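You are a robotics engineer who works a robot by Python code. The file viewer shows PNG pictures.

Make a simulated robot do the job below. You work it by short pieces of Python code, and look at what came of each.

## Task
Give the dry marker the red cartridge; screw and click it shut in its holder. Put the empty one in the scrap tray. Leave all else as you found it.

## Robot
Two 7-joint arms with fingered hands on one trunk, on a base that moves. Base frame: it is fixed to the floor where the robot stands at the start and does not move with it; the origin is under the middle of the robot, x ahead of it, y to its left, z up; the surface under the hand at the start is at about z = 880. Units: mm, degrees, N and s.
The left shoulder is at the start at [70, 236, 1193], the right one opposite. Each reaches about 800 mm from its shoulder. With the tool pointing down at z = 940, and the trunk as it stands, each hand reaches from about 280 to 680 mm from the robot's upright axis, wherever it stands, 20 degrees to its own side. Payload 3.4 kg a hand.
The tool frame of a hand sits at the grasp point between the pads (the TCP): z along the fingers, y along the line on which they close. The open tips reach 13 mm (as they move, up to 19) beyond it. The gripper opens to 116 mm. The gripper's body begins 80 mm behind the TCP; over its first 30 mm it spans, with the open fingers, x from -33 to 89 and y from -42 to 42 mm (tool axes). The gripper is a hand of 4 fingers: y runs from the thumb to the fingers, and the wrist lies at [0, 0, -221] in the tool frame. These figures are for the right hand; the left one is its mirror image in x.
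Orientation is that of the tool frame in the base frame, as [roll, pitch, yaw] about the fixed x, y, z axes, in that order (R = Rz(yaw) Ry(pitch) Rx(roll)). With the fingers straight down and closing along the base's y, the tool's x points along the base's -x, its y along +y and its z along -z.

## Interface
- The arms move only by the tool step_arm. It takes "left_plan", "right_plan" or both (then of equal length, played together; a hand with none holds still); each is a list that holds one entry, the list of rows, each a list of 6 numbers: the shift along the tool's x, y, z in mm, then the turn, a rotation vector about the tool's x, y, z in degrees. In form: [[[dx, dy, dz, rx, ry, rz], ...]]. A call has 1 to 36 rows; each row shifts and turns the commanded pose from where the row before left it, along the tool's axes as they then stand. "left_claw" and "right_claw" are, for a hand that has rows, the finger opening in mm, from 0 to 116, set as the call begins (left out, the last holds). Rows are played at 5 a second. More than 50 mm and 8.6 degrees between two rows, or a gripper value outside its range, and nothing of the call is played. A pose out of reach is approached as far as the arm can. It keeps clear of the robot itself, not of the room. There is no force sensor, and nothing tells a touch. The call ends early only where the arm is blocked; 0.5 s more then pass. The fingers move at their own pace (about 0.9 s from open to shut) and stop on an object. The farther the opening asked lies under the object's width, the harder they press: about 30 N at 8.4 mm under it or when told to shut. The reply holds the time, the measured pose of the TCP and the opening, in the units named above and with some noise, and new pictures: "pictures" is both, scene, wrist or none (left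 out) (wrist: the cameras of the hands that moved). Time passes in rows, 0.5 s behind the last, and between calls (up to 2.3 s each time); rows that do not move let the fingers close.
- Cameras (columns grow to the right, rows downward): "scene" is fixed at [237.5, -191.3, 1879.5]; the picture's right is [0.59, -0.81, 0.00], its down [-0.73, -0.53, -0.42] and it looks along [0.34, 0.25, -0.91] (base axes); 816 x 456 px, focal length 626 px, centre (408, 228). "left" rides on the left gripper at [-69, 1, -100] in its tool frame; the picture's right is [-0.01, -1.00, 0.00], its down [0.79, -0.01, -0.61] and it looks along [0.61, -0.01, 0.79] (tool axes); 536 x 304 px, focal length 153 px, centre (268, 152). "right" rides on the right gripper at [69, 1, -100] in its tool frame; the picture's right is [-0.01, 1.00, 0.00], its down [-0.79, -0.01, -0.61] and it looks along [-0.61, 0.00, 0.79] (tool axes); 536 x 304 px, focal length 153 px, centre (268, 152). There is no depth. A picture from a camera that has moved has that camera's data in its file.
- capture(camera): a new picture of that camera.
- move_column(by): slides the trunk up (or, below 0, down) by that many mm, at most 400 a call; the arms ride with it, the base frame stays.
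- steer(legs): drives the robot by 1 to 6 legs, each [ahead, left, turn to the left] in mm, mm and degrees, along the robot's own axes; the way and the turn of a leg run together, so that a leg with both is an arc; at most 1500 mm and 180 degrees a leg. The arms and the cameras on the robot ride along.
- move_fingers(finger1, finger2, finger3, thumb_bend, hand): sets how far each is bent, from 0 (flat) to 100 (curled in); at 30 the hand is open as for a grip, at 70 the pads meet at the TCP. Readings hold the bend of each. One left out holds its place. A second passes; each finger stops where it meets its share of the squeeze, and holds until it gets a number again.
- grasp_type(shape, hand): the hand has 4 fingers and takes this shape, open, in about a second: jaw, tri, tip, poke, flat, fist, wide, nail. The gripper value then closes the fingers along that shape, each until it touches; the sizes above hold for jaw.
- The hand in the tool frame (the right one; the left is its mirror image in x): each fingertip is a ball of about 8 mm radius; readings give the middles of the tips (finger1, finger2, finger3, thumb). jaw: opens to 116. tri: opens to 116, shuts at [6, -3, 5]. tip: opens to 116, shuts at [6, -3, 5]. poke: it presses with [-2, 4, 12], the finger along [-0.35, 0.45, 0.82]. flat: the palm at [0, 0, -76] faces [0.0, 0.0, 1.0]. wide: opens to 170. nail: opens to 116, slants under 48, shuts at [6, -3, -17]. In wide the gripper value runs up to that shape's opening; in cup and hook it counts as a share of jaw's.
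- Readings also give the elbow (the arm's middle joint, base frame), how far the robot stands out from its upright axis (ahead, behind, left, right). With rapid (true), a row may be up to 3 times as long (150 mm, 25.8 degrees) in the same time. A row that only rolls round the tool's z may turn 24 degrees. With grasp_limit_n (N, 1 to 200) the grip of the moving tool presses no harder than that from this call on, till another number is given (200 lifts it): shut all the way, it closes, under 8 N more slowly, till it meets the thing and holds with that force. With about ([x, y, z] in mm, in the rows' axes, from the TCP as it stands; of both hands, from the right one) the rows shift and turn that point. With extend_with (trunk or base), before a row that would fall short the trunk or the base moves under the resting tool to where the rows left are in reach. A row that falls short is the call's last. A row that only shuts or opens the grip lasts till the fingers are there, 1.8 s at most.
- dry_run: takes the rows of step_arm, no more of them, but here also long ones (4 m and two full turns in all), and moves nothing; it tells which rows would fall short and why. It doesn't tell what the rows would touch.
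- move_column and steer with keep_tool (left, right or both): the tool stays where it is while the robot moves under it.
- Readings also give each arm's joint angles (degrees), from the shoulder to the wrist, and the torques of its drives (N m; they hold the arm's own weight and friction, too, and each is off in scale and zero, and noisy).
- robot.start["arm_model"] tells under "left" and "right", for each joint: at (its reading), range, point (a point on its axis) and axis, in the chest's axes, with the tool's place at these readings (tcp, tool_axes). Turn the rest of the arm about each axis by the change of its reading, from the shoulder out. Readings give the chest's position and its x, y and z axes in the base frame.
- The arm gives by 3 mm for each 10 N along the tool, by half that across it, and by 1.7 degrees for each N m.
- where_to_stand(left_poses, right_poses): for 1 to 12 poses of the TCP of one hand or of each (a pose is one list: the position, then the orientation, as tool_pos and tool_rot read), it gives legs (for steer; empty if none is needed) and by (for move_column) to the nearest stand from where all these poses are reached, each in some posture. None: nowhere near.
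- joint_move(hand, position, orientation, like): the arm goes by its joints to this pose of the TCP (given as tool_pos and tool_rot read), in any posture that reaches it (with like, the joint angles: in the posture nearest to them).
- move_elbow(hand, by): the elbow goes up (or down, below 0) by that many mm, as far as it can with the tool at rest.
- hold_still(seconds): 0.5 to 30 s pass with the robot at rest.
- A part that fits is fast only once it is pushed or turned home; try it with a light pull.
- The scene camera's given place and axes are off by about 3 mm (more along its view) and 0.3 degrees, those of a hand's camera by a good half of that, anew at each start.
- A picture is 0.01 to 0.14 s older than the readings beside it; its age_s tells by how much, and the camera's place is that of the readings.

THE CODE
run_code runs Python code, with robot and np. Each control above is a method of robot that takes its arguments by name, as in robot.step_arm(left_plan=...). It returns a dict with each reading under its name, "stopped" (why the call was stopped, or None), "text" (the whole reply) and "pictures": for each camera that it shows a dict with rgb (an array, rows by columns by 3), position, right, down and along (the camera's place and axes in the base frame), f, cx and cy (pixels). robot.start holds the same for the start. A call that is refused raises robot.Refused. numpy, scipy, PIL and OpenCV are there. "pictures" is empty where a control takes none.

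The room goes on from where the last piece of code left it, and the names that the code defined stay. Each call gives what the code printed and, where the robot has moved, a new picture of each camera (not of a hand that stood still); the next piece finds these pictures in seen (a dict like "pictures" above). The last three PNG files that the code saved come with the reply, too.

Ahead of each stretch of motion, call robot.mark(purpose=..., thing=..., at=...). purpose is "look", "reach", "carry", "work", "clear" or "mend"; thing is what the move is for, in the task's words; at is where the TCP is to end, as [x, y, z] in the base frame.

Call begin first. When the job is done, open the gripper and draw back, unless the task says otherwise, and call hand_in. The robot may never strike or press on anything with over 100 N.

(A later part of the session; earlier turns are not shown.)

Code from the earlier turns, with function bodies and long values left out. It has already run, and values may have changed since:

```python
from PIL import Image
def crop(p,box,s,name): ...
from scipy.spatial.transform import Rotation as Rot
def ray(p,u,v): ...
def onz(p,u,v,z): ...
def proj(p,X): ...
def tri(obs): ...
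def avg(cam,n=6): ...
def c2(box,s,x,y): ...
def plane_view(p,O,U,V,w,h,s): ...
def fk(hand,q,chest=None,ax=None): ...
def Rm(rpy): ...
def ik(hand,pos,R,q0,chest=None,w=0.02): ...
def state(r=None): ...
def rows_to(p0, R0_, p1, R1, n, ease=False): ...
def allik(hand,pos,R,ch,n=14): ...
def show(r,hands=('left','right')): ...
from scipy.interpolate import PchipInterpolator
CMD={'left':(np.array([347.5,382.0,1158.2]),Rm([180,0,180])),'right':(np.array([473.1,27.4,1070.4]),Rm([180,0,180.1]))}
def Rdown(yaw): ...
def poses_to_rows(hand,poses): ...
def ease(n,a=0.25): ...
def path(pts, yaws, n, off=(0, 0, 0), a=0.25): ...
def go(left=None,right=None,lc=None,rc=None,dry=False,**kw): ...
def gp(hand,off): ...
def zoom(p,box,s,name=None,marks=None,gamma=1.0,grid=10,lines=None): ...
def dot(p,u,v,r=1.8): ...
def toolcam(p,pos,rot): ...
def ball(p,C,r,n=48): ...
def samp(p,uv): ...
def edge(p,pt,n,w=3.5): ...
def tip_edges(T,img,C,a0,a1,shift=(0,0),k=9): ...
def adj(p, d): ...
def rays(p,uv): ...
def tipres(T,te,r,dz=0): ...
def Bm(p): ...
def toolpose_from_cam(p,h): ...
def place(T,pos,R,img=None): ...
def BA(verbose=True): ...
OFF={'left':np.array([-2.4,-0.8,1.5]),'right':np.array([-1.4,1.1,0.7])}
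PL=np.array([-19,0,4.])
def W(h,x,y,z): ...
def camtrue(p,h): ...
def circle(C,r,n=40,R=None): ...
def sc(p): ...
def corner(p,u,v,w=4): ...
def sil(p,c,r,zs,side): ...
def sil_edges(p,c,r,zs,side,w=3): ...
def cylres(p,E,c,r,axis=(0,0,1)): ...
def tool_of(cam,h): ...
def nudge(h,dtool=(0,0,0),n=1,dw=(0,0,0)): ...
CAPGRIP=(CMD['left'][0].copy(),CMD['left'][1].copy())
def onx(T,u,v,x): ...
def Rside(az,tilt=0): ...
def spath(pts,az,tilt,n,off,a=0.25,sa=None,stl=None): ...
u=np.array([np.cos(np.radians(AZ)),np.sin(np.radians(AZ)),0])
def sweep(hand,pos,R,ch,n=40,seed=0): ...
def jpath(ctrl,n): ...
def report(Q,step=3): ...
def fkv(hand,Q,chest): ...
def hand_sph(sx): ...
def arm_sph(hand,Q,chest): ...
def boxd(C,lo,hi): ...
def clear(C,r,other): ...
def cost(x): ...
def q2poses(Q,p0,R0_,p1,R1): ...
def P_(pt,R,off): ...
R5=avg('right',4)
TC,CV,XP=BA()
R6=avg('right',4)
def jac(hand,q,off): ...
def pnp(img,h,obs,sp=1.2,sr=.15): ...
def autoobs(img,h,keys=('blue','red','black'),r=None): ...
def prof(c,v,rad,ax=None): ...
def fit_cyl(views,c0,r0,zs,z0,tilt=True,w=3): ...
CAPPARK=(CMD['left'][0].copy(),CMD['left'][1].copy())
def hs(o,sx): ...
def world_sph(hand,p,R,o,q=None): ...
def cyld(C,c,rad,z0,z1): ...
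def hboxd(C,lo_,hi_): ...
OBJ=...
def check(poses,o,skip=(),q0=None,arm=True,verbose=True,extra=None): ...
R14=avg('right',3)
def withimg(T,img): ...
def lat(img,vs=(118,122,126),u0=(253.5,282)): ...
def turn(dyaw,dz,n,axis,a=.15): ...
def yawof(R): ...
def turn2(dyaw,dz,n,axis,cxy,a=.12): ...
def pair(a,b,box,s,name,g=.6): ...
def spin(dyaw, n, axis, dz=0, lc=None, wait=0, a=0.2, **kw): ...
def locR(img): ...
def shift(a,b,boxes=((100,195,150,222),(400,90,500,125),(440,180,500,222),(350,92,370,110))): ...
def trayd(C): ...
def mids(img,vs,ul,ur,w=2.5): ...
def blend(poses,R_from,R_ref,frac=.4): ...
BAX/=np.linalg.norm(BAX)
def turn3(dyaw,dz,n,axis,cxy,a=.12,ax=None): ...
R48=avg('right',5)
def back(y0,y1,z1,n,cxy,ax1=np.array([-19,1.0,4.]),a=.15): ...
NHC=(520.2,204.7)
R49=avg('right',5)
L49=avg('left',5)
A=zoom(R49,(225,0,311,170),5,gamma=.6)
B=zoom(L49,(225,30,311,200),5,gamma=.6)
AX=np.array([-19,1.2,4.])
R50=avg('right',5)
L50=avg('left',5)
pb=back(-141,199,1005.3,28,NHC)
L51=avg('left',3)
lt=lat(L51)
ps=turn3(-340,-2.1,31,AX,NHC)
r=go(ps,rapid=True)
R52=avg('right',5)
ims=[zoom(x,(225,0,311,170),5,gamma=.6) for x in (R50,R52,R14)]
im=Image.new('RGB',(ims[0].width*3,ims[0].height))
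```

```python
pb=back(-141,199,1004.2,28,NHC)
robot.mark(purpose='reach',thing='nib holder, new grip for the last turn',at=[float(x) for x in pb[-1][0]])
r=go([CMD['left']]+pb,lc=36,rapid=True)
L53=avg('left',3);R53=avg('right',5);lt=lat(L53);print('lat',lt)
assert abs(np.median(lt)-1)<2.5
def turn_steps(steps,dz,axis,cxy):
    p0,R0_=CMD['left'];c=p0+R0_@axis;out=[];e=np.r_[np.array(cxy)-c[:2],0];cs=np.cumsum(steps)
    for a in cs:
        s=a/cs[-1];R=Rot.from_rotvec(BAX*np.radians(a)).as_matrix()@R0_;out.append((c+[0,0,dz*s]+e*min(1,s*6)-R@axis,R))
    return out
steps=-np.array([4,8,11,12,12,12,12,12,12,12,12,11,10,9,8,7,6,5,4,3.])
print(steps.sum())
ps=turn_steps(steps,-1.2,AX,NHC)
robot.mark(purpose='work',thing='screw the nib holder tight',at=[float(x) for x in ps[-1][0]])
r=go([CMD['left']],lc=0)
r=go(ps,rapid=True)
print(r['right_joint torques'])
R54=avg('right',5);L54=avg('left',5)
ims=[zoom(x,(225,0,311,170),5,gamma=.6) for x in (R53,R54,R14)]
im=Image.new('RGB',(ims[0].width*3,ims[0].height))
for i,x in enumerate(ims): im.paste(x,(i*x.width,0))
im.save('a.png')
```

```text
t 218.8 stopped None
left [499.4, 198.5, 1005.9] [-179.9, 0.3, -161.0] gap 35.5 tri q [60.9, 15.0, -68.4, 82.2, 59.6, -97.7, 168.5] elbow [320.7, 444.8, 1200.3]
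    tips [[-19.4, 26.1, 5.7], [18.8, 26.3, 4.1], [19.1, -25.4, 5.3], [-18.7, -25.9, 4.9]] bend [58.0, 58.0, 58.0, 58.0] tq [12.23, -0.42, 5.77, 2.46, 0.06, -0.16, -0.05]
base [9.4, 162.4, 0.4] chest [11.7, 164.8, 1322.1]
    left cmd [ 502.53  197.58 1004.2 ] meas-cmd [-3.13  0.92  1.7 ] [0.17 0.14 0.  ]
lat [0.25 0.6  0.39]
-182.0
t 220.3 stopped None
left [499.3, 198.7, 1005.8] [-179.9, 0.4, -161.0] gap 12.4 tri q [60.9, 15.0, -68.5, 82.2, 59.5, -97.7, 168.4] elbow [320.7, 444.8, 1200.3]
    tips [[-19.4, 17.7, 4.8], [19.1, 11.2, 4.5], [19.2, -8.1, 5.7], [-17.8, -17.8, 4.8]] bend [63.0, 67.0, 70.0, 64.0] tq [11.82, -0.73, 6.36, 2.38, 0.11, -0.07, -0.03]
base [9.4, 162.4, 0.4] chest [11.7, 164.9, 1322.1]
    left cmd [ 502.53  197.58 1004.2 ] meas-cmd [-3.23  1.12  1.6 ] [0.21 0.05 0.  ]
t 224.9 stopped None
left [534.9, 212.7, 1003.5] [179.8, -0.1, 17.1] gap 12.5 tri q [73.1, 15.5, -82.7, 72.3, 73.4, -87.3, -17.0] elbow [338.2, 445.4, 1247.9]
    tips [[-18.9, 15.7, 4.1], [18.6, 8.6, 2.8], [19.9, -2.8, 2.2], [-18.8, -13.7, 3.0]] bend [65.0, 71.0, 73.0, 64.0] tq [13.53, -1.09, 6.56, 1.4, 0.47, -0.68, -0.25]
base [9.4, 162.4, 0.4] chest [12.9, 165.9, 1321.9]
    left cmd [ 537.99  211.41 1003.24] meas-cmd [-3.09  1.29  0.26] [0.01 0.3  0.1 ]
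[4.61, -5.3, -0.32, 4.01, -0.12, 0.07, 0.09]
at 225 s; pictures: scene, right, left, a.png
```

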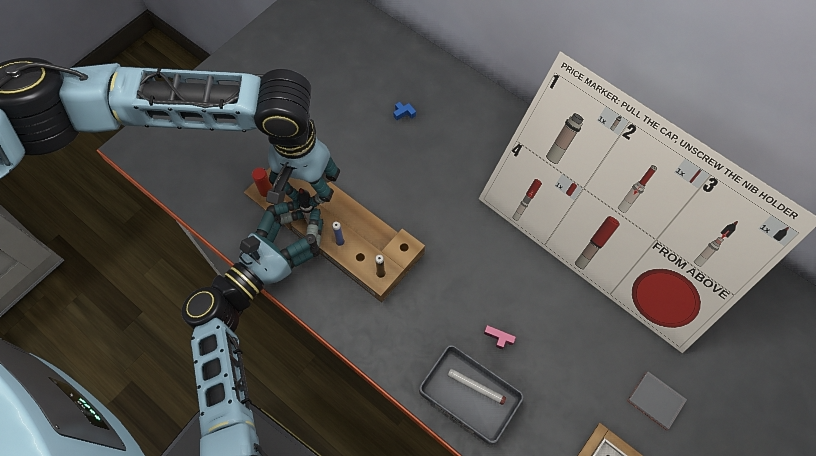

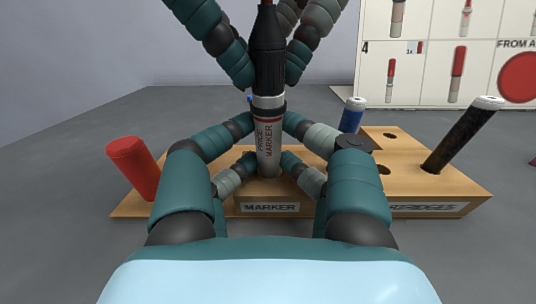

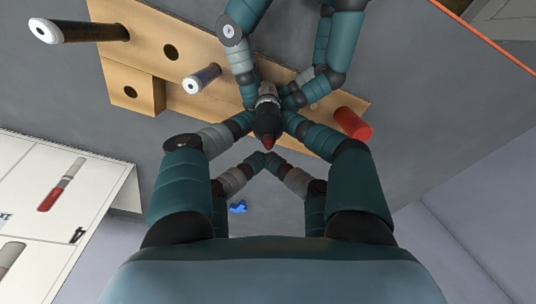

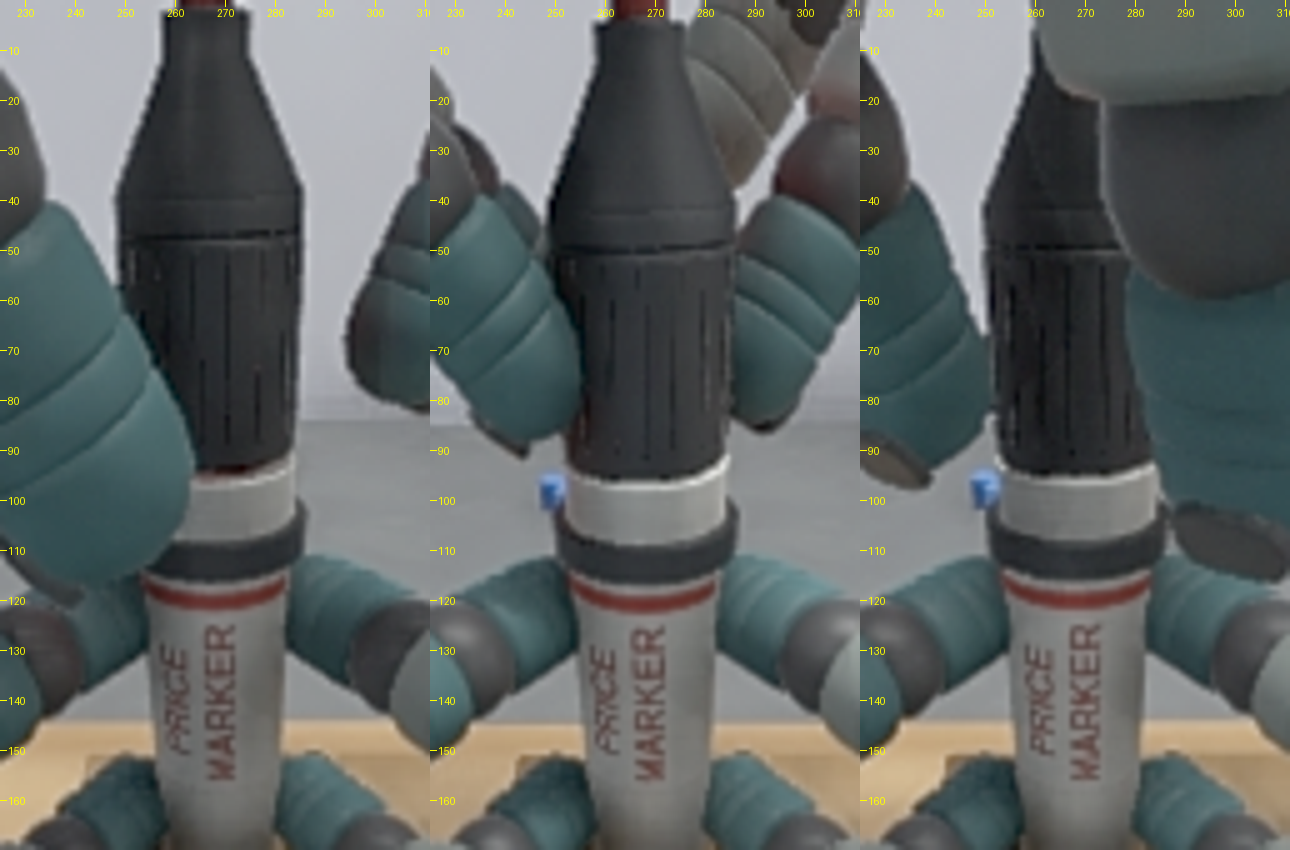

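```python
ps=turn_steps(-np.array([3,3,2.]),0,AX,NHC)
robot.mark(purpose='work',thing='screw the nib holder tight',at=[float(x) for x in ps[-1][0]])
r=go(ps)
print(r['right_joint torques'])
R55=avg('right',6);L55=avg('left',4)
def strip(img,v0,v1,u0=252,u1=286): return img['rgb'][v0:v1,u0:u1].astype(float).mean((0,2))
import matplotlib
matplotlib.use('Agg');import matplotlib.pyplot as plt
fig,ax=plt.subplots(2,1,figsize=(10,7))
for nm,x in (('53',R53),('54',R54),('55',R55)):
    ax[0].plot(np.arange(252,286)+.5,strip(x,62,78),label=nm);ax[1].plot(np.arange(252,286)+.5,strip(x,128,152),label=nm)
ax[0].legend();ax[0].set_ylim(0,50);plt.savefig('p.png');plt.close()
pair(R54,R55,(235,30,301,170),6,'a.png')
```

```text
t 226.0 stopped None
left [535.9, 210.2, 1002.6] [179.6, -0.3, 9.4] gap 12.5 tri q [74.7, 15.5, -84.7, 72.1, 75.4, -86.0, -24.4] elbow [340.4, 446.3, 1250.6]
    tips [[-18.9, 15.7, 4.1], [18.6, 8.6, 2.8], [19.9, -2.8, 2.2], [-19.7, -14.4, 4.1]] bend [65.0, 71.0, 73.0, 64.0] tq [13.06, -0.4, 6.27, 1.04, 0.28, -0.77, -0.34]
base [9.4, 162.4, 0.4] chest [12.2, 166.1, 1320.6]
    left cmd [ 538.75  208.87 1003.25] meas-cmd [-2.85  1.33 -0.65] [-0.18  0.1   0.4 ]
[4.8, -5.78, -0.02, 3.08, -0.16, 0.43, 0.14]
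Traceback (most recent call last):
  File "code82", line 8, in <module>
    import matplotlib
ModuleNotFoundError: No module named 'matplotlib'
at 226 s; pictures: scene, right, left
```

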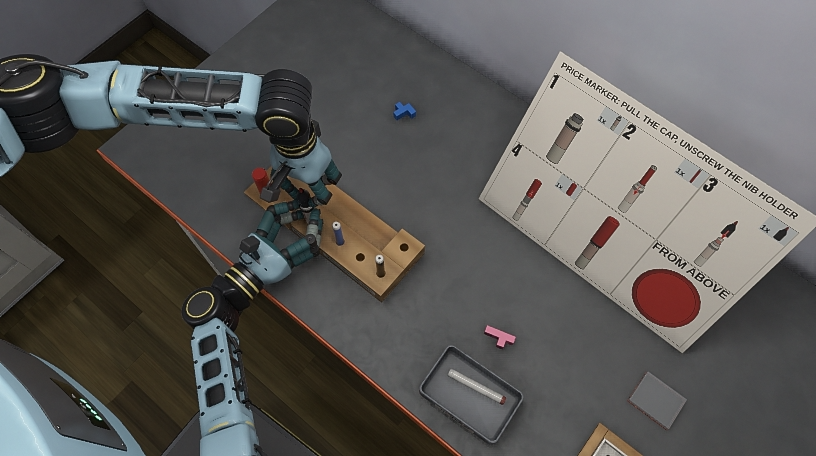

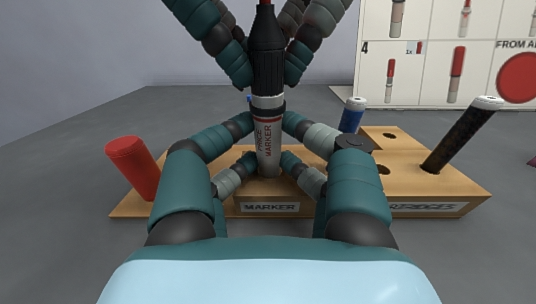

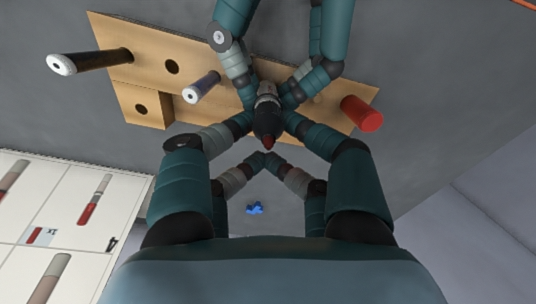

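```python
np.set_printoptions(linewidth=220)
for nm,x in (('14',R14),('53',R53),('54',R54),('55',R55)):
    print(nm,'ribs',strip(x,62,78,256,284).round(0).astype(int))
for nm,x in (('14',R14),('53',R53),('54',R54),('55',R55)):
    print(nm,'label',strip(x,128,152,254,282).round(0).astype(int))
pair(R54,R55,(235,30,301,170),7,'a.png',g=.5)
```

```text
14 ribs [ 7  7  7  7  7  4  8  9 10 10  5 10 11 12 12 13 15  8 12 18 18 18 24 29 33 32 32 31]
53 ribs [21 15  6  7  8  8 10  9 12 11 14 14 14 15  8 16 16 17 17 18 17 18 19 19 19 14 27 18]
54 ribs [ 7  8 10 12 12 10 17 18 18 19 20 20 14 19 19 20 21 16 22 23 24 25 26 17 31 26 25 19]
55 ribs [12 14 14 11 17 18 18 19 16 20 18 20 20 20 21 15 20 21 22 23 24 14 25 23 22 21 21 24]
14 label [99 80 63 66 61 53 58 60 59 67 80 81 81 57 64 64 55 62 56 75 73 69 66 63 60 56 54 74]
53 label [91 70 53 50 43 44 46 45 50 61 63 62 45 52 49 46 50 46 63 62 59 57 57 56 56 53 52 71]
54 label [93 77 63 58 50 56 56 54 67 75 77 71 57 64 55 58 61 58 77 74 71 69 68 67 65 62 60 77]
55 label [88 69 57 53 49 54 52 62 74 76 74 58 64 58 57 60 58 77 76 74 72 71 70 68 67 63 61 83]
at 226 s; pictures: a.png
```

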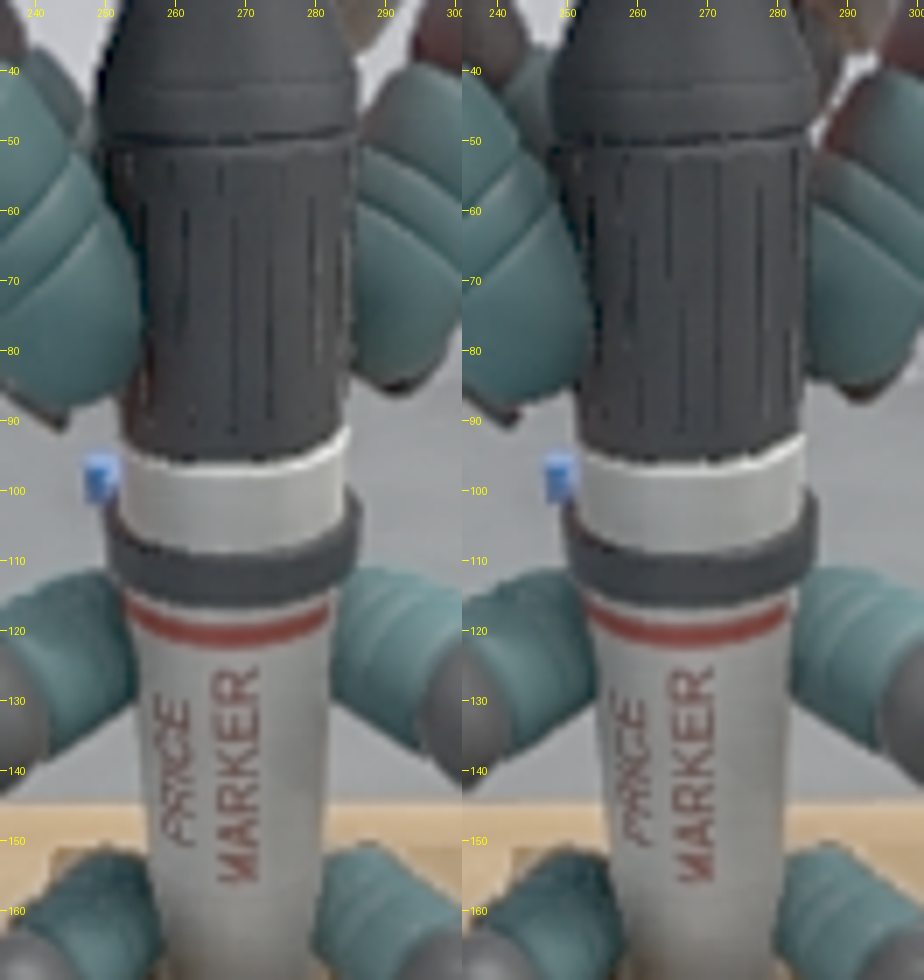

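```python
ps=turn_steps(-np.array([3,3,3.]),0,AX,NHC)
robot.mark(purpose='work',thing='screw the nib holder tight',at=[float(x) for x in ps[-1][0]])
r=go(ps)
print(r['right_joint torques'])
R56=avg('right',6);L56=avg('left',4)
for nm,x in (('54',R54),('55',R55),('56',R56)):
    print(nm,'ribs',strip(x,62,78,256,284).round(0).astype(int), mids(x,[30,34],251.5,283)[:,0],mids(x,[104],250.5,286)[:,0])
for nm,x in (('54',R54),('55',R55),('56',R56)):
    print(nm,'label',strip(x,128,152,254,282).round(0).astype(int),mids(x,[136,140],255.5,281)[:,0])
pair(R55,R56,(235,30,301,170),7,'a.png',g=.5)
```

```text
t 227.2 stopped None
left [537.1, 208.1, 1004.7] [179.8, -0.4, 0.4] gap 12.5 tri q [74.9, 14.8, -85.0, 71.5, 75.5, -85.9, -33.3] elbow [339.1, 445.7, 1252.7]
    tips [[-18.9, 15.7, 4.1], [18.6, 8.6, 2.8], [19.9, -2.8, 2.2], [-19.7, -14.4, 4.1]] bend [65.0, 71.0, 73.0, 64.0] tq [12.49, -0.01, 6.16, 1.68, 0.35, -0.74, -0.44]
base [9.4, 162.4, 0.4] chest [12.2, 166.1, 1320.6]
    left cmd [ 539.17  205.91 1003.27] meas-cmd [-2.07  2.19  1.43] [-0.03  0.06  0.4 ]
[4.77, -6.53, -0.1, 3.83, -0.23, 0.06, 0.05]
54 ribs [ 7  8 10 12 12 10 17 18 18 19 20 20 14 19 19 20 21 16 22 23 24 25 26 17 31 26 25 19] [267.54 266.63] [266.82]
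55 ribs [12 14 14 11 17 18 18 19 16 20 18 20 20 20 21 15 20 21 22 23 24 14 25 23 22 21 21 24] [266.33 266.3 ] [267.5]
56 ribs [15 14 17 17 18 18 17 18 14 19 19 19 20 20 20 19 22 22 22 22 20 23 21 20 14 23 18  9] [265.77 266.04] [267.19]
54 label [93 77 63 58 50 56 56 54 67 75 77 71 57 64 55 58 61 58 77 74 71 69 68 67 65 62 60 77] [268.38 268.45]
55 label [88 69 57 53 49 54 52 62 74 76 74 58 64 58 57 60 58 77 76 74 72 71 70 68 67 63 61 83] [268.  268.2]
56 label [80 60 55 49 54 51 64 75 76 70 60 66 56 61 60 60 79 78 75 73 71 70 68 67 66 62 69 93] [267.47 267.52]
at 227 s; pictures: scene, right, left, a.png
```

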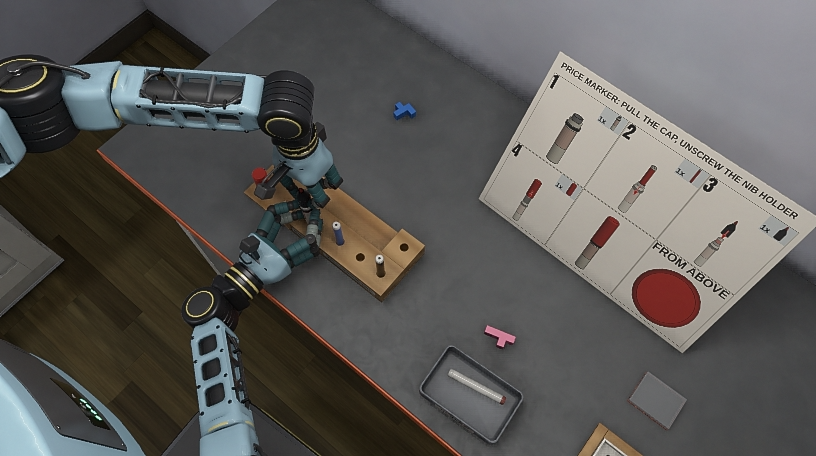

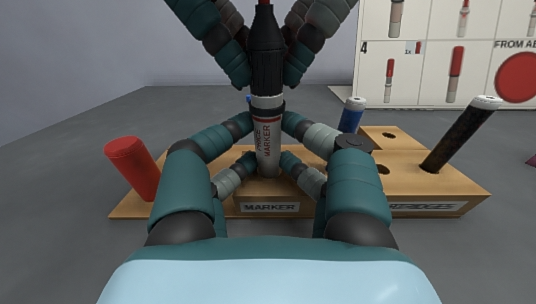

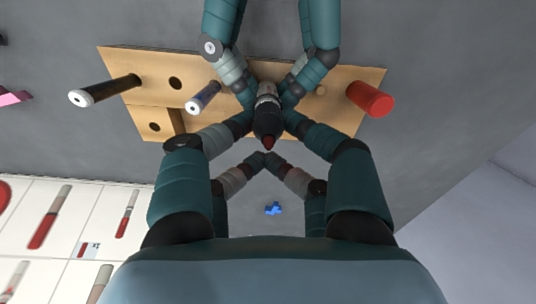

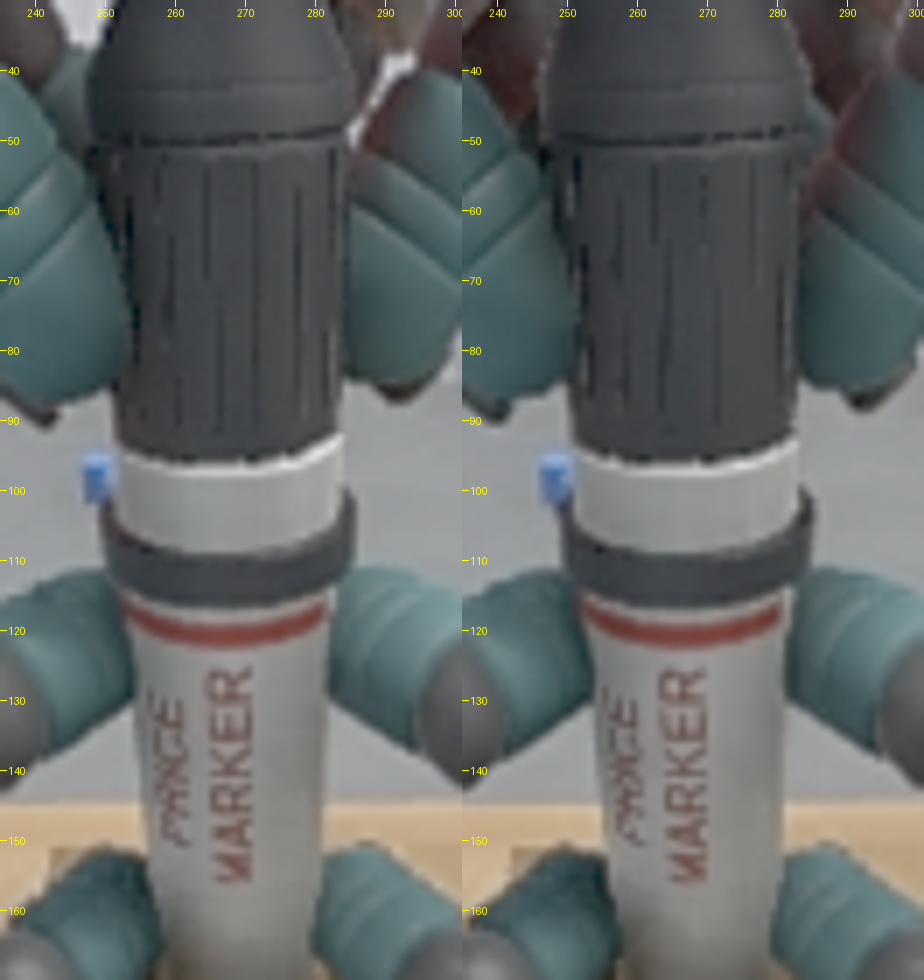

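```python
pH,RH=CMD['right'];print(u)
n=14
pr=[(pH,RH)]*2+[(pH-u*100*s+np.array([0,0,14])*max(0,(s-.3)/.7)**1.5,RH) for s in ease(n-2,.3)]
pK,RK=CMD['left']
sK=np.r_[np.zeros(6),ease(n-6,.3)]
pl_=[(pK+np.array([1.2,0,-21.3])*s,RK) for s in sK]
go(pl_,pr,dry=True)
# clearance between hands along the way
for i in range(0,n,2):
    Hc,Hr=world_sph('right',pr[i][0]+OFF['right'],RH,46);C,r_=world_sph('left',pl_[i][0]+OFF['left'],RK,14)
    print(i,round((np.linalg.norm(C[:,None]-Hc[None],axis=-1)-r_[:,None]-Hr[None]).min(),1),{k:(round((f(Hc)-Hr).min(),1),round((f(C)-r_).min(),1)) for k,f in OBJ.items() if k in('blue','block','plate','table','cap')})
```

```text
[ 1.   -0.06  0.  ]
left_plan 14 max step 3.4 0.0
right_plan 14 max step 11.0 0.0
every row is in reach
left fingertips at the last pose, as now bent (base frame): [[519.0, 192.0, 978.0], [557.0, 199.0, 979.0], [557.0, 209.0, 980.0], [518.0, 221.0, 979.0]]
right fingertips at the last pose, as now bent (base frame): [[419.0, 197.0, 981.0], [418.0, 196.0, 943.0], [420.0, 225.0, 943.0], [420.0, 226.0, 981.0]]
0 17.7 {'blue': (np.float64(13.2), np.float64(34.3)), 'cap': (np.float64(60.6), np.float64(96.1)), 'block': (np.float64(3.4), np.float64(75.5)), 'plate': (np.float64(33.6), np.float64(106.0)), 'table': (np.float64(6.5), np.float64(111.5))}
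2 17.7 {'blue': (np.float64(13.5), np.float64(34.3)), 'cap': (np.float64(62.2), np.float64(96.1)), 'block': (np.float64(3.5), np.float64(75.5)), 'plate': (np.float64(34.0), np.float64(106.0)), 'table': (np.float64(6.5), np.float64(111.5))}
4 21.0 {'blue': (np.float64(18.5), np.float64(34.3)), 'cap': (np.float64(67.4), np.float64(96.1)), 'block': (np.float64(4.0), np.float64(75.5)), 'plate': (np.float64(34.2), np.float64(106.0)), 'table': (np.float64(7.5), np.float64(111.5))}
6 32.1 {'blue': (np.float64(33.2), np.float64(33.8)), 'cap': (np.float64(74.0), np.float64(95.3)), 'block': (np.float64(7.7), np.float64(74.1)), 'plate': (np.float64(36.2), np.float64(104.6)), 'table': (np.float64(19.0), np.float64(110.1))}
8 45.9 {'blue': (np.float64(51.7), np.float64(30.4)), 'cap': (np.float64(84.5), np.float64(92.4)), 'block': (np.float64(26.2), np.float64(68.2)), 'plate': (np.float64(47.8), np.float64(98.7)), 'table': (np.float64(35.6), np.float64(104.2))}
10 63.8 {'blue': (np.float64(71.3), np.float64(26.8)), 'cap': (np.float64(97.8), np.float64(88.7)), 'block': (np.float64(47.4), np.float64(61.4)), 'plate': (np.float64(64.9), np.float64(91.9)), 'table': (np.float64(42.7), np.float64(97.4))}
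12 76.6 {'blue': (np.float64(84.8), np.float64(24.5)), 'cap': (np.float64(107.9), np.float64(85.6)), 'block': (np.float64(62.1), np.float64(55.6)), 'plate': (np.float64(78.1), np.float64(86.1)), 'table': (np.float64(49.4), np.float64(91.6))}
at 227 s; pictures: scene
```

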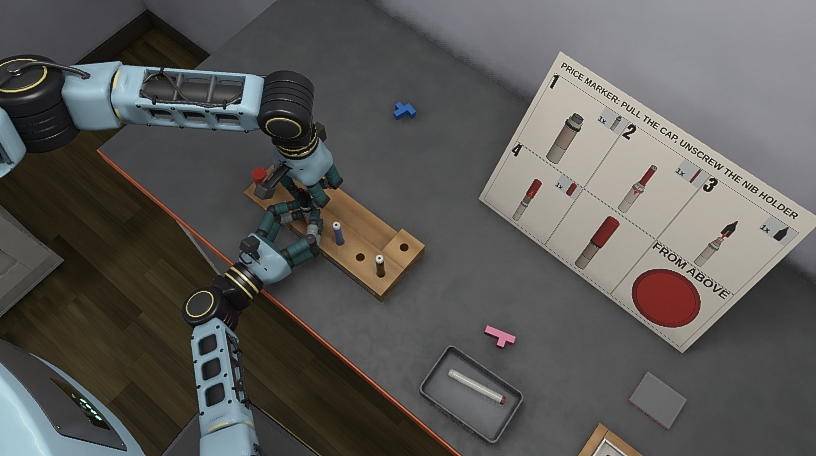

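```python
pr=[(pH,RH)]*2+[(pH-u*100*s+np.array([0,0,14])*s,RH) for s in ease(n-2,.3)]
robot.mark(purpose='carry',thing='marker down onto its seat in the holder',at=[float(x) for x in pl_[-1][0]])
r=go(pl_,pr,rc=46)
R57=avg('right',6);L57=avg('left',4);S57=avg('scene',4)
A=zoom(R57,(218,20,318,170),6,gamma=.6);B=zoom(L57,(218,40,318,190),6,gamma=.6)
im=Image.new('RGB',(A.width*2,A.height));im.paste(A,(0,0));im.paste(B,(A.width,0));im.save('a.png')
```

```text
t 231.5 stopped None
left [539.0, 208.0, 981.0] [179.8, -0.3, -0.2] gap 12.6 tri q [72.9, 13.7, -85.8, 68.7, 74.3, -83.7, -35.1] elbow [341.1, 437.6, 1241.8]
    tips [[-18.9, 15.7, 4.1], [18.6, 8.6, 2.8], [19.9, -2.8, 2.2], [-18.0, -14.1, 3.1]] bend [66.0, 71.0, 73.0, 64.0] tq [12.99, 0.76, 6.35, 1.0, 0.02, -0.26, -0.03]
right [415.2, 210.0, 963.0] [136.0, -89.7, 40.7] gap 45.7 wide q [-7.8, -1.9, -60.1, 81.4, 77.1, 65.2, 11.7] elbow [57.5, -37.2, 1048.4]
    tips [[18.8, 30.8, 4.8], [-18.3, 31.4, 5.1], [-18.9, -31.7, 3.8], [18.4, -31.6, 4.9]] bend [54.0, 54.0, 54.0, 54.0] tq [2.7, -6.8, -0.88, 3.95, -0.58, 0.16, 0.05]
base [9.4, 162.4, 0.4] chest [12.7, 165.0, 1320.0]
    left cmd [540.37 205.91 981.97] meas-cmd [-1.37  2.09 -0.97] [-0.03  0.16 -0.2 ]
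    right cmd [417.3  209.71 962.  ] meas-cmd [-2.1   0.29  1.  ] [-0.2   0.23  0.  ]
at 231 s; pictures: scene, right, left, a.png
```

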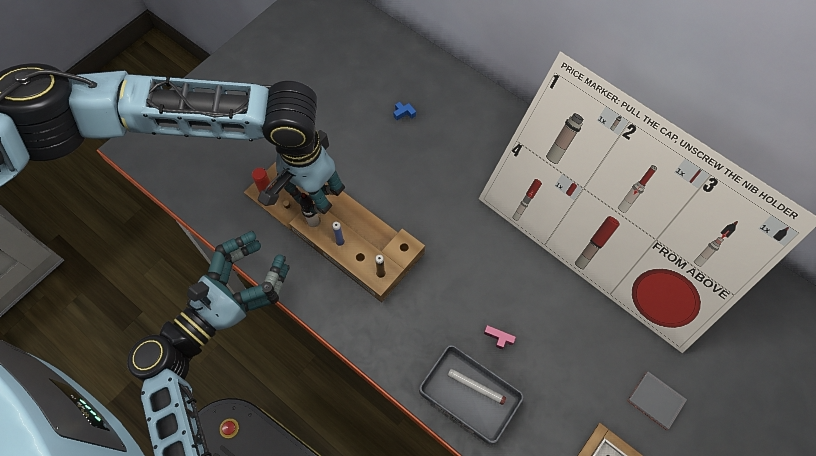

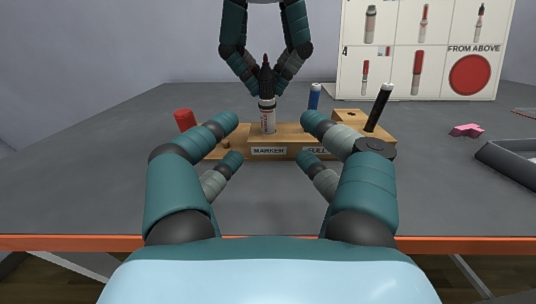

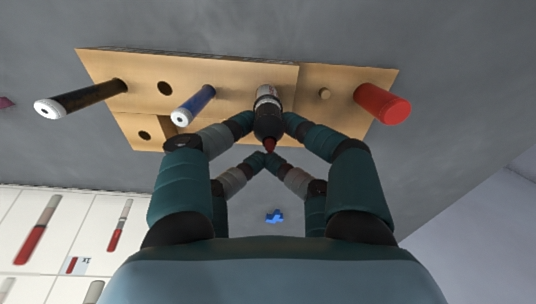

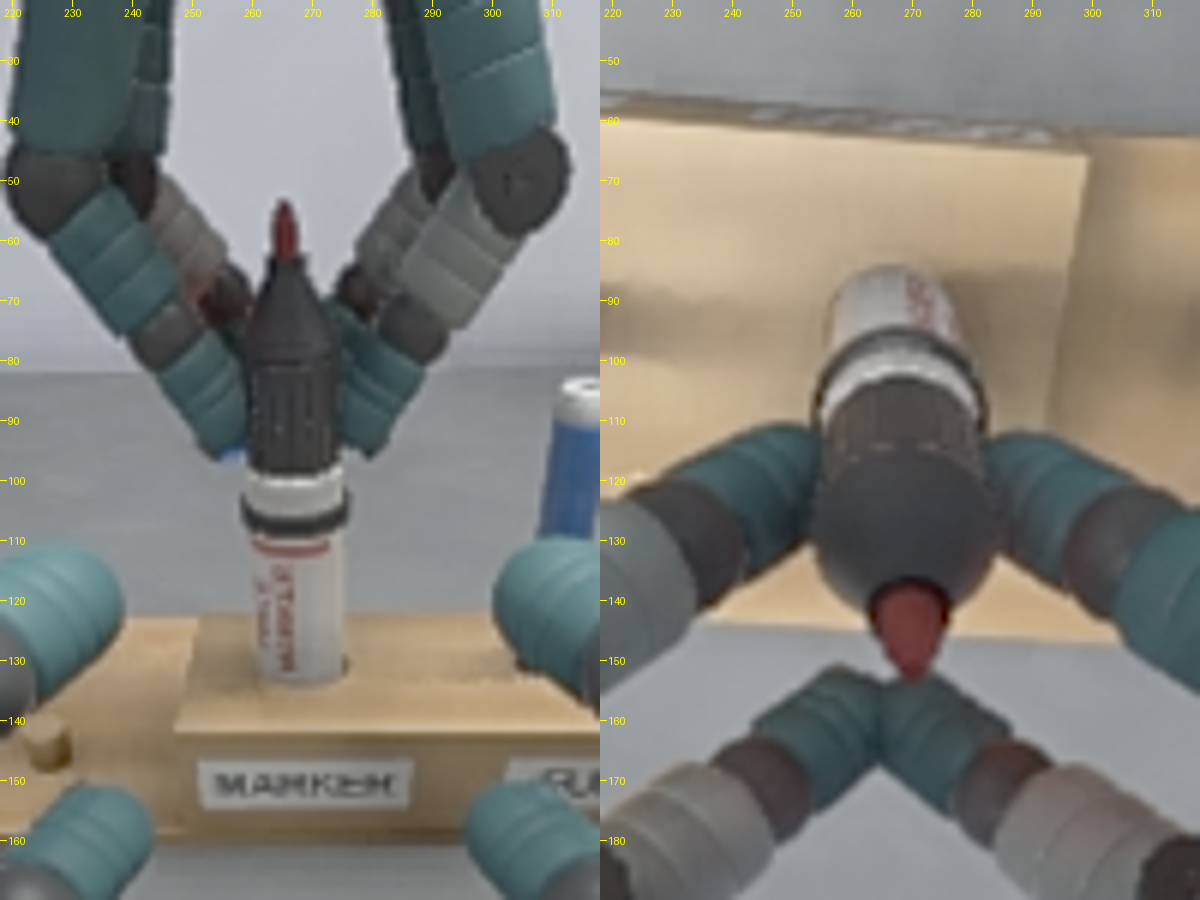

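```python
print({k:np.round(v,1).tolist() for k,v in XP.items()})
c,a_,R_=camtrue(R57,'right')
print(a_)
for k,v in XP.items(): print(k,proj(c,v).round(1))
ims=[zoom(x,(238,40,298,180),5,gamma=.6) for x in (R5,R6,R14,R57)]
im=Image.new('RGB',(ims[0].width*4,ims[0].height))
for i,x in enumerate(ims): im.paste(x,(i*x.width,0))
im.save('a.png')
zoom(R57,(160,60,420,170),5,'b.png',marks=[proj(c,v) for v in XP.values()],gamma=.7);
```

```text
{'blue': [516.6, 144.8, 981.8], 'red': [513.9, 100.0, 981.8], 'black': [511.4, 55.2, 981.7], 'cFL': [499.4, 356.0, 884.4], 'cBL': [612.7, 349.7, 884.4], 'stepFL': [492.3, 236.1, 914.9], 'FR': [479.9, 32.1, 914.9], 'peg1': [524.1, 274.1, 896.3], 'peg2': [526.2, 323.5, 896.3], 'captop': [520.4, 205.2, 1017.6], 'hole': [571.2, 51.2, 914.9], 'stepBL': [551.5, 232.5, 916.1]}
[414.86 210.8  962.47]
blue [316.5  84.4]
red [352.3  84. ]
black [388.2  83.7]
cFL [170.6 159. ]
cBL [198.1 124.2]
stepFL [247.9 141.9]
FR [397.3 141.3]
peg1 [226.4 141.4]
peg2 [195.7 141.9]
captop [268.4  51.1]
hole [351.3 114.2]
stepBL [251.8 121.7]
at 231 s; pictures: a.png, b.png
```

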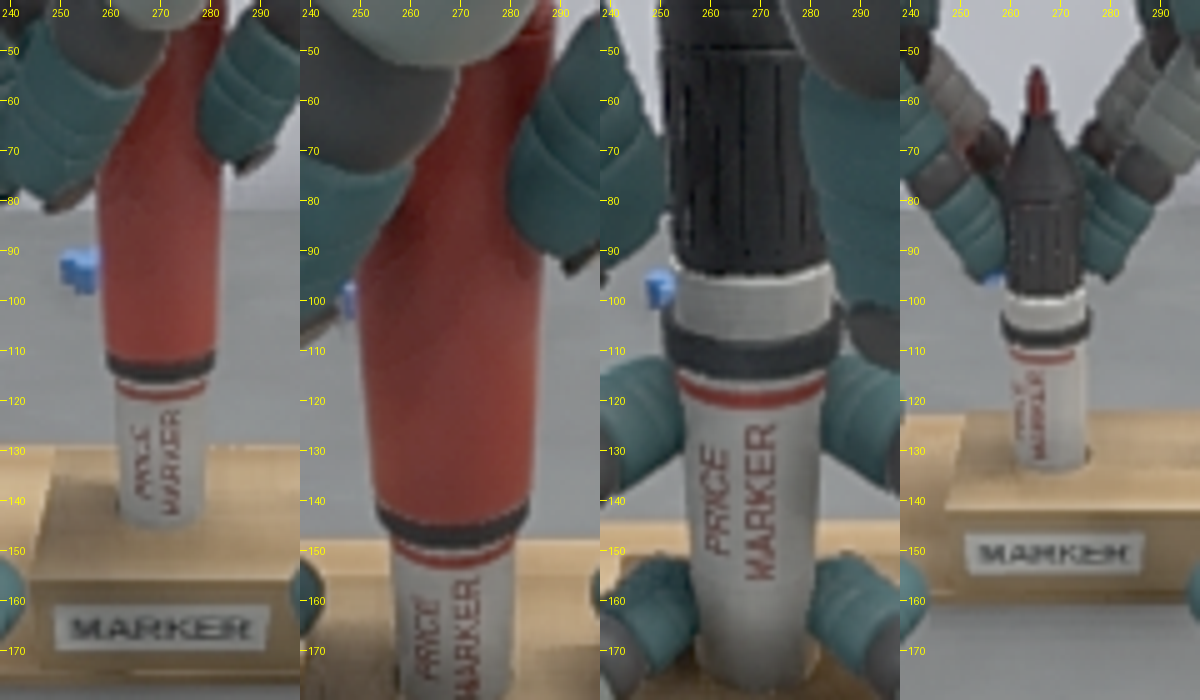

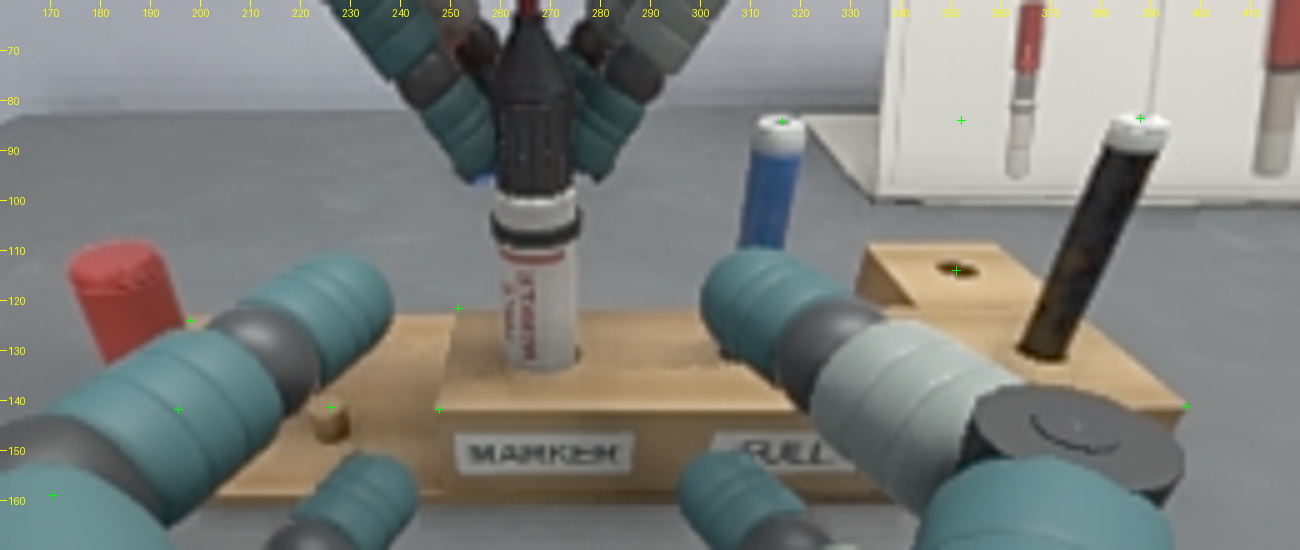

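```python
cH=c
for nm,uv,rad in (('ringbottom',(267.3,109.3),12),('ringtop',(267.3,105),12),('necktop',(267,99),10.3)):
    e,g=edge(R57,uv,(0,1),2);print(nm,e.round(2),onx(cH,*e,520.2-rad).round(2))
e,g=edge(R57,(265.4,53.3),(0,1),2);print('tip',e,onx(cH,*e,520.2))
c5,_,_=camtrue(R5,'right')
for nm,uv,rad in (('ringbottom',(270,116.3),12),('caprim',(270,112.6),12.4)):
    e,g=edge(R5,uv,(0,1),2);print('R5',nm,e.round(2),onx(c5,*e,520.2-rad).round(2))
print(CAPPARK,CAPGRIP)
```

```text
ringbottom [267.3  109.76] [508.2  207.92 953.84]
ringtop [267.3  106.11] [508.2  207.85 958.77]
necktop [267.    99.75] [509.9  208.05 966.44]
tip [265.4   53.25] [ 520.2   208.66 1015.62]
R5 ringbottom [270.  116.8] [508.2  205.09 953.72]
R5 caprim [270.   112.44] [507.8  205.1  958.81]
(array([547.02, 325.33, 931.8 ]), array([[ 0.98,  0.17,  0.  ],
       [ 0.17, -0.98, -0.  ],
       [ 0.  ,  0.  , -1.  ]])) (array([ 507.08,  215.11, 1005.5 ]), array([[-0.82,  0.57,  0.  ],
       [ 0.57,  0.82,  0.  ],
       [ 0.  ,  0.  , -1.  ]]))
at 231 s; pictures: none, as the robot has not moved
```

```python
cK,_,_=camtrue(L57,'left')
zoom(L57,(345,70,425,135),8,'a.png',gamma=.7,marks=[proj(cK,[526.2,323.5,944.5])])
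zoom(R57,(160,95,220,140),10,'b.png',gamma=.7,marks=[proj(cH,[526.2,323.5,944.5])])
def mkd(C):
    return np.minimum(np.minimum(cyld(C,(520.2,205.5),12.4,880,960),cyld(C,(520.2,205.5),10.5,880,996)),cyld(C,(520.2,205.5),5,880,1017)) 
```

```text
at 231 s; pictures: a.png, b.png
```

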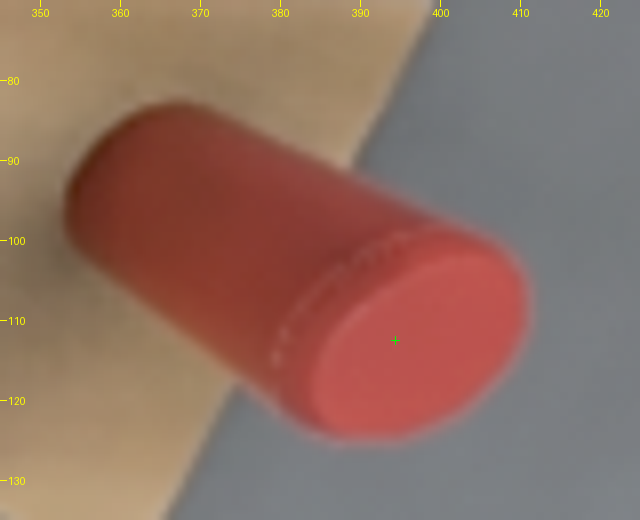

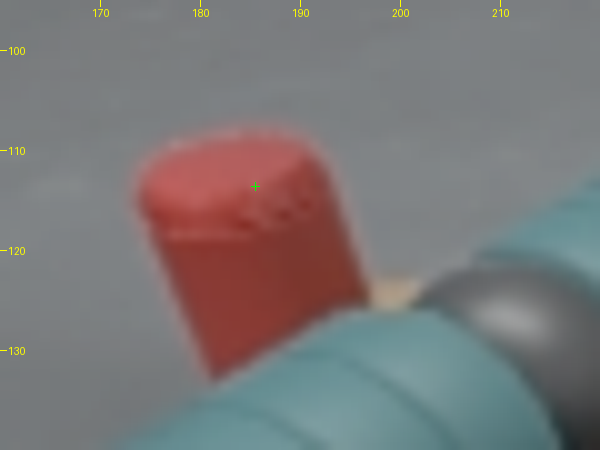

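```python
oK=autoobs(L57,'left',keys=('blue','black'));print(oK)
cK2,aK,RK2=pnp(L57,'left',oK);print(aK,CMD['left'][0])
zoom(sc(S57),(245,160,285,205),12,'a.png',gamma=.7,marks=[proj(sc(S57),[526.2,323.5,944.5])],grid=5)
print(tri([(cK2,397.3,113.2),(cH,182.7,112.0)]))
for z_ in (944.5,946): print(onz(cK2,397.3,113.2,z_),onz(cH,182.7,112,z_))
for v in (120,122,124):
    a_,_=edge(R57,(175.5+(v-120)*.42,v),(1,0),2.5);b_,_=edge(R57,(194.6+(v-120)*.42,v),(1,0),2.5)
    o1,d1=ray(cH,*a_);o2,d2=ray(cH,*b_)
    an=(np.arctan2(d1[1],d1[0])+np.arctan2(d2[1],d2[0]))/2;print(v,a_,b_,'y at x=526.5:',o1[1]+np.tan(an)*(526.5-o1[0]))
```

```text
{'blue': (np.float64(179.73), np.float64(119.75)), 'black': (np.float64(44.68), np.float64(111.29))}
pnp [-0.37  0.71 -0.42 -0.01 -0.    0.01] {'blue': [0.0, -0.1], 'black': [-0.0, 0.1]}
[538.26 207.07 980.25] [540.37 205.91 981.97]
(array([525.25, 325.54, 947.  ]), [array([1.03, 0.1 ]), array([0.56, 0.27])])
[526.23 326.78 944.5 ] [532.48 329.96 944.5 ]
[525.59 325.45 946.  ] [528.77 328.02 946.  ]
120 [175.65 120.  ] [195.35 120.  ] y at x=526.5: 326.6119943733368
122 [176.48 122.  ] [196.03 122.  ] y at x=526.5: 326.58647947258385
124 [177.22 124.  ] [196.98 124.  ] y at x=526.5: 326.4225789688149
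at 231 s; pictures: a.png
```

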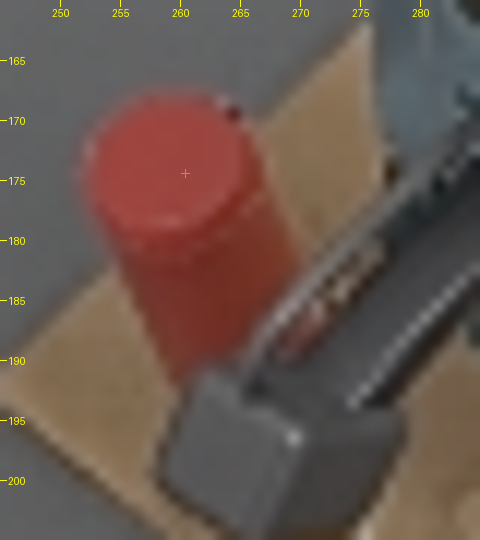

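```python
CAPXY=(525.6,325.9)
OBJ['marker']=mkd
OBJ['cap']=lambda C:cyld(C,CAPXY,12.4,880,946)
pK,RK=CMD['left'];c0_=pK+RK@AX
p1=[]
for s in ease(5,.3):
    R=Rot.from_rotvec(np.radians([0,0,29*s])).as_matrix()@Rot.from_rotvec(Rot.from_matrix(Rdown(0)@RK.T).as_rotvec()*s).as_matrix()@RK
    p1.append((c0_+np.array([-.2,-2.4,-.3])*s-R@AX,R))
print(yawof(p1[-1][1]),p1[-1][0])
st_=p1[-1][0]+p1[-1][1]@PL
gC=np.array([CAPXY[0]+1.7,CAPXY[1]-0.9,928.0])
pts=np.array([st_,st_+[10,9,2],st_+[18,35,5],[532,285,981],gC+[0,-6,40],gC+[0,0,24],gC])
d=np.r_[0,np.cumsum(np.linalg.norm(np.diff(pts,axis=0),axis=1))];d/=d[-1];f_=PchipInterpolator(d,pts)
p2=[]
for s in ease(17,.25):
    s=min(s,1);t_=min(1,s/.7);yw_=29+61*(1-(1-t_)**2);R=Rdown(yw_);p2.append((f_(s)-R@PL,R))
res,q=check(p2,44)
print(np.round(res['marker'],1),np.round(res['cap'],1),np.round(res['blue'],1))
go(p1+p2,dry=True)
```

```text
29.000000000000004 [537.24 212.56 981.52]
{'ik_err': (-0.0, 0), 'H': (65.2, 0), 'blue': (26.6, 0), 'black': (107.0, 0), 'cap': (7.9, 14), 'marker': (9.2, 0), 'block': (54.6, 0), 'plate': (34.9, 16), 'table': (40.4, 16), 'tray': (281.7, 0)} q end [ 62.  35. -79.  80.  69. -81.  44.]
[ 9.2 10.3 13.5 19.3 27.2 35.6 44.9 54.7 59.6 61.2 62.5 62.4 58.  51.9 47.3 44.4 42.7] [61.3 57.  51.  43.9 37.  32.  29.2 28.  27.9 27.8 25.8 19.6 11.7  8.   7.9  7.9  7.9] [ 26.6  35.5  47.1  62.   77.8  91.7 105.1 111.  116.7 122.3 126.9 128.8 126.  120.5 116.2 113.1 111.2]
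left_plan 22 max step 13.5 8.8
every row is in reach
left fingertips at the last pose, as now bent (base frame): [[540.0, 326.0, 928.0], [533.0, 364.0, 929.0], [523.0, 364.0, 930.0], [511.0, 327.0, 929.0]]
at 231 s; pictures: scene
```

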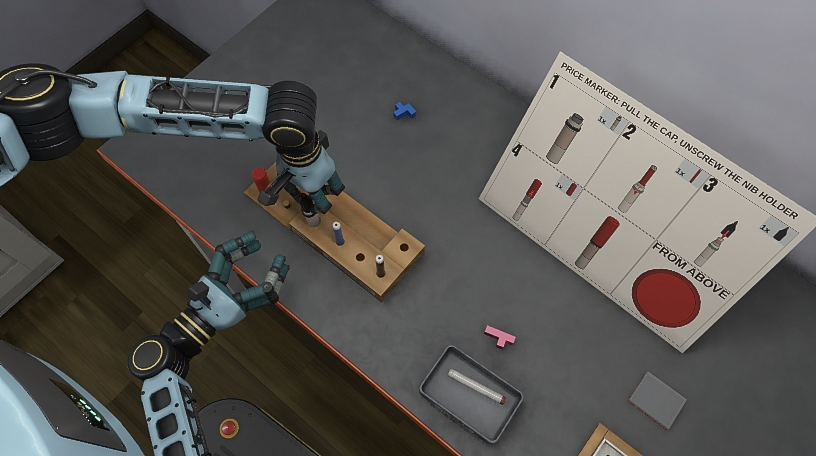

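```python
p1=[]
for s in ease(5,.2):
    R=Rot.from_rotvec(np.radians([0,0,29*s])).as_matrix()@Rot.from_rotvec(Rot.from_matrix(Rdown(0)@RK.T).as_rotvec()*s).as_matrix()@RK
    p1.append((c0_+np.array([-.2,-2.4,-.3])*s-R@AX,R))
p2=[]
for s in ease(18,.25):
    s=min(s,1);t_=min(1,s/.72);yw_=29+61*(1-(1-t_)**1.6);R=Rdown(yw_);p2.append((f_(s)-R@PL,R))
rw=np.array(poses_to_rows('left',p1+p2));print(np.linalg.norm(rw[:,3:],axis=1).round(1))
res,q=check(p2,44)
assert np.linalg.norm(rw[:,3:],axis=1).max()<8.5 and min(res['marker'])>7
robot.mark(purpose='carry',thing='marker set straight on its seat in the holder',at=[float(x) for x in p1[-1][0]])
r=go(p1)
R58=avg('right',4)
robot.mark(purpose='reach',thing='cap on its peg',at=[float(x) for x in p2[-1][0]])
r=go([CMD['left']]*2+p2,lc=44)
R59=avg('right',6);L59=avg('left',5);S59=avg('scene',4)
pair(R58,R59,(150,30,300,170),4,'a.png')
zoom(L59,(218,60,318,190),6,'b.png',gamma=.6);
```

```text
[4.3 6.8 6.8 6.8 4.3 3.1 4.5 5.7 6.8 7.7 7.  6.4 5.7 4.9 4.1 3.1 1.8 0.1 0.  0.  0.  0.  0. ]
{'ik_err': (-0.0, 0), 'H': (65.6, 0), 'blue': (25.7, 0), 'black': (106.1, 0), 'cap': (7.9, 15), 'marker': (9.2, 0), 'block': (54.5, 0), 'plate': (34.9, 17), 'table': (40.4, 17), 'tray': (281.1, 0)} q end [ 63.  35. -80.  80.  69. -81.  44.]
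t 233.1 stopped None
left [535.4, 212.1, 980.9] [-179.9, 0.1, 28.9] gap 12.6 tri q [72.1, 14.7, -84.7, 69.9, 73.5, -84.8, -6.1] elbow [336.3, 443.3, 1239.4]
    tips [[-18.9, 15.7, 4.1], [18.6, 8.6, 2.8], [19.9, -2.8, 2.2], [-18.0, -14.1, 3.1]] bend [66.0, 71.0, 73.0, 64.0] tq [12.67, -0.82, 6.51, 1.3, 0.2, -0.09, -0.02]
base [9.4, 162.4, 0.4] chest [12.8, 165.1, 1320.4]
    left cmd [537.24 212.56 981.52] meas-cmd [-1.84 -0.46 -0.62] [ 0.04  0.14 -0.1 ]
t 238.4 stopped None
left [524.3, 346.6, 933.8] [-180.0, 0.1, 89.8] gap 45.0 tri q [62.0, 35.2, -79.0, 80.4, 68.5, -80.6, 44.5] elbow [291.7, 534.7, 1214.8]
    tips [[-19.9, 30.2, 4.5], [18.6, 29.9, 3.3], [19.3, -30.2, 3.8], [-18.9, -29.7, 4.5]] bend [55.0, 55.0, 55.0, 54.0] tq [11.34, 1.83, 5.98, 1.57, 0.11, -0.05, -0.01]
base [9.4, 162.4, 0.4] chest [11.5, 164.8, 1322.0]
    left cmd [527.3 344.  932. ] meas-cmd [-3.   2.6  1.8] [-0.1  0.  -0.2]
at 238 s; pictures: scene, right, left, a.png, b.png
```

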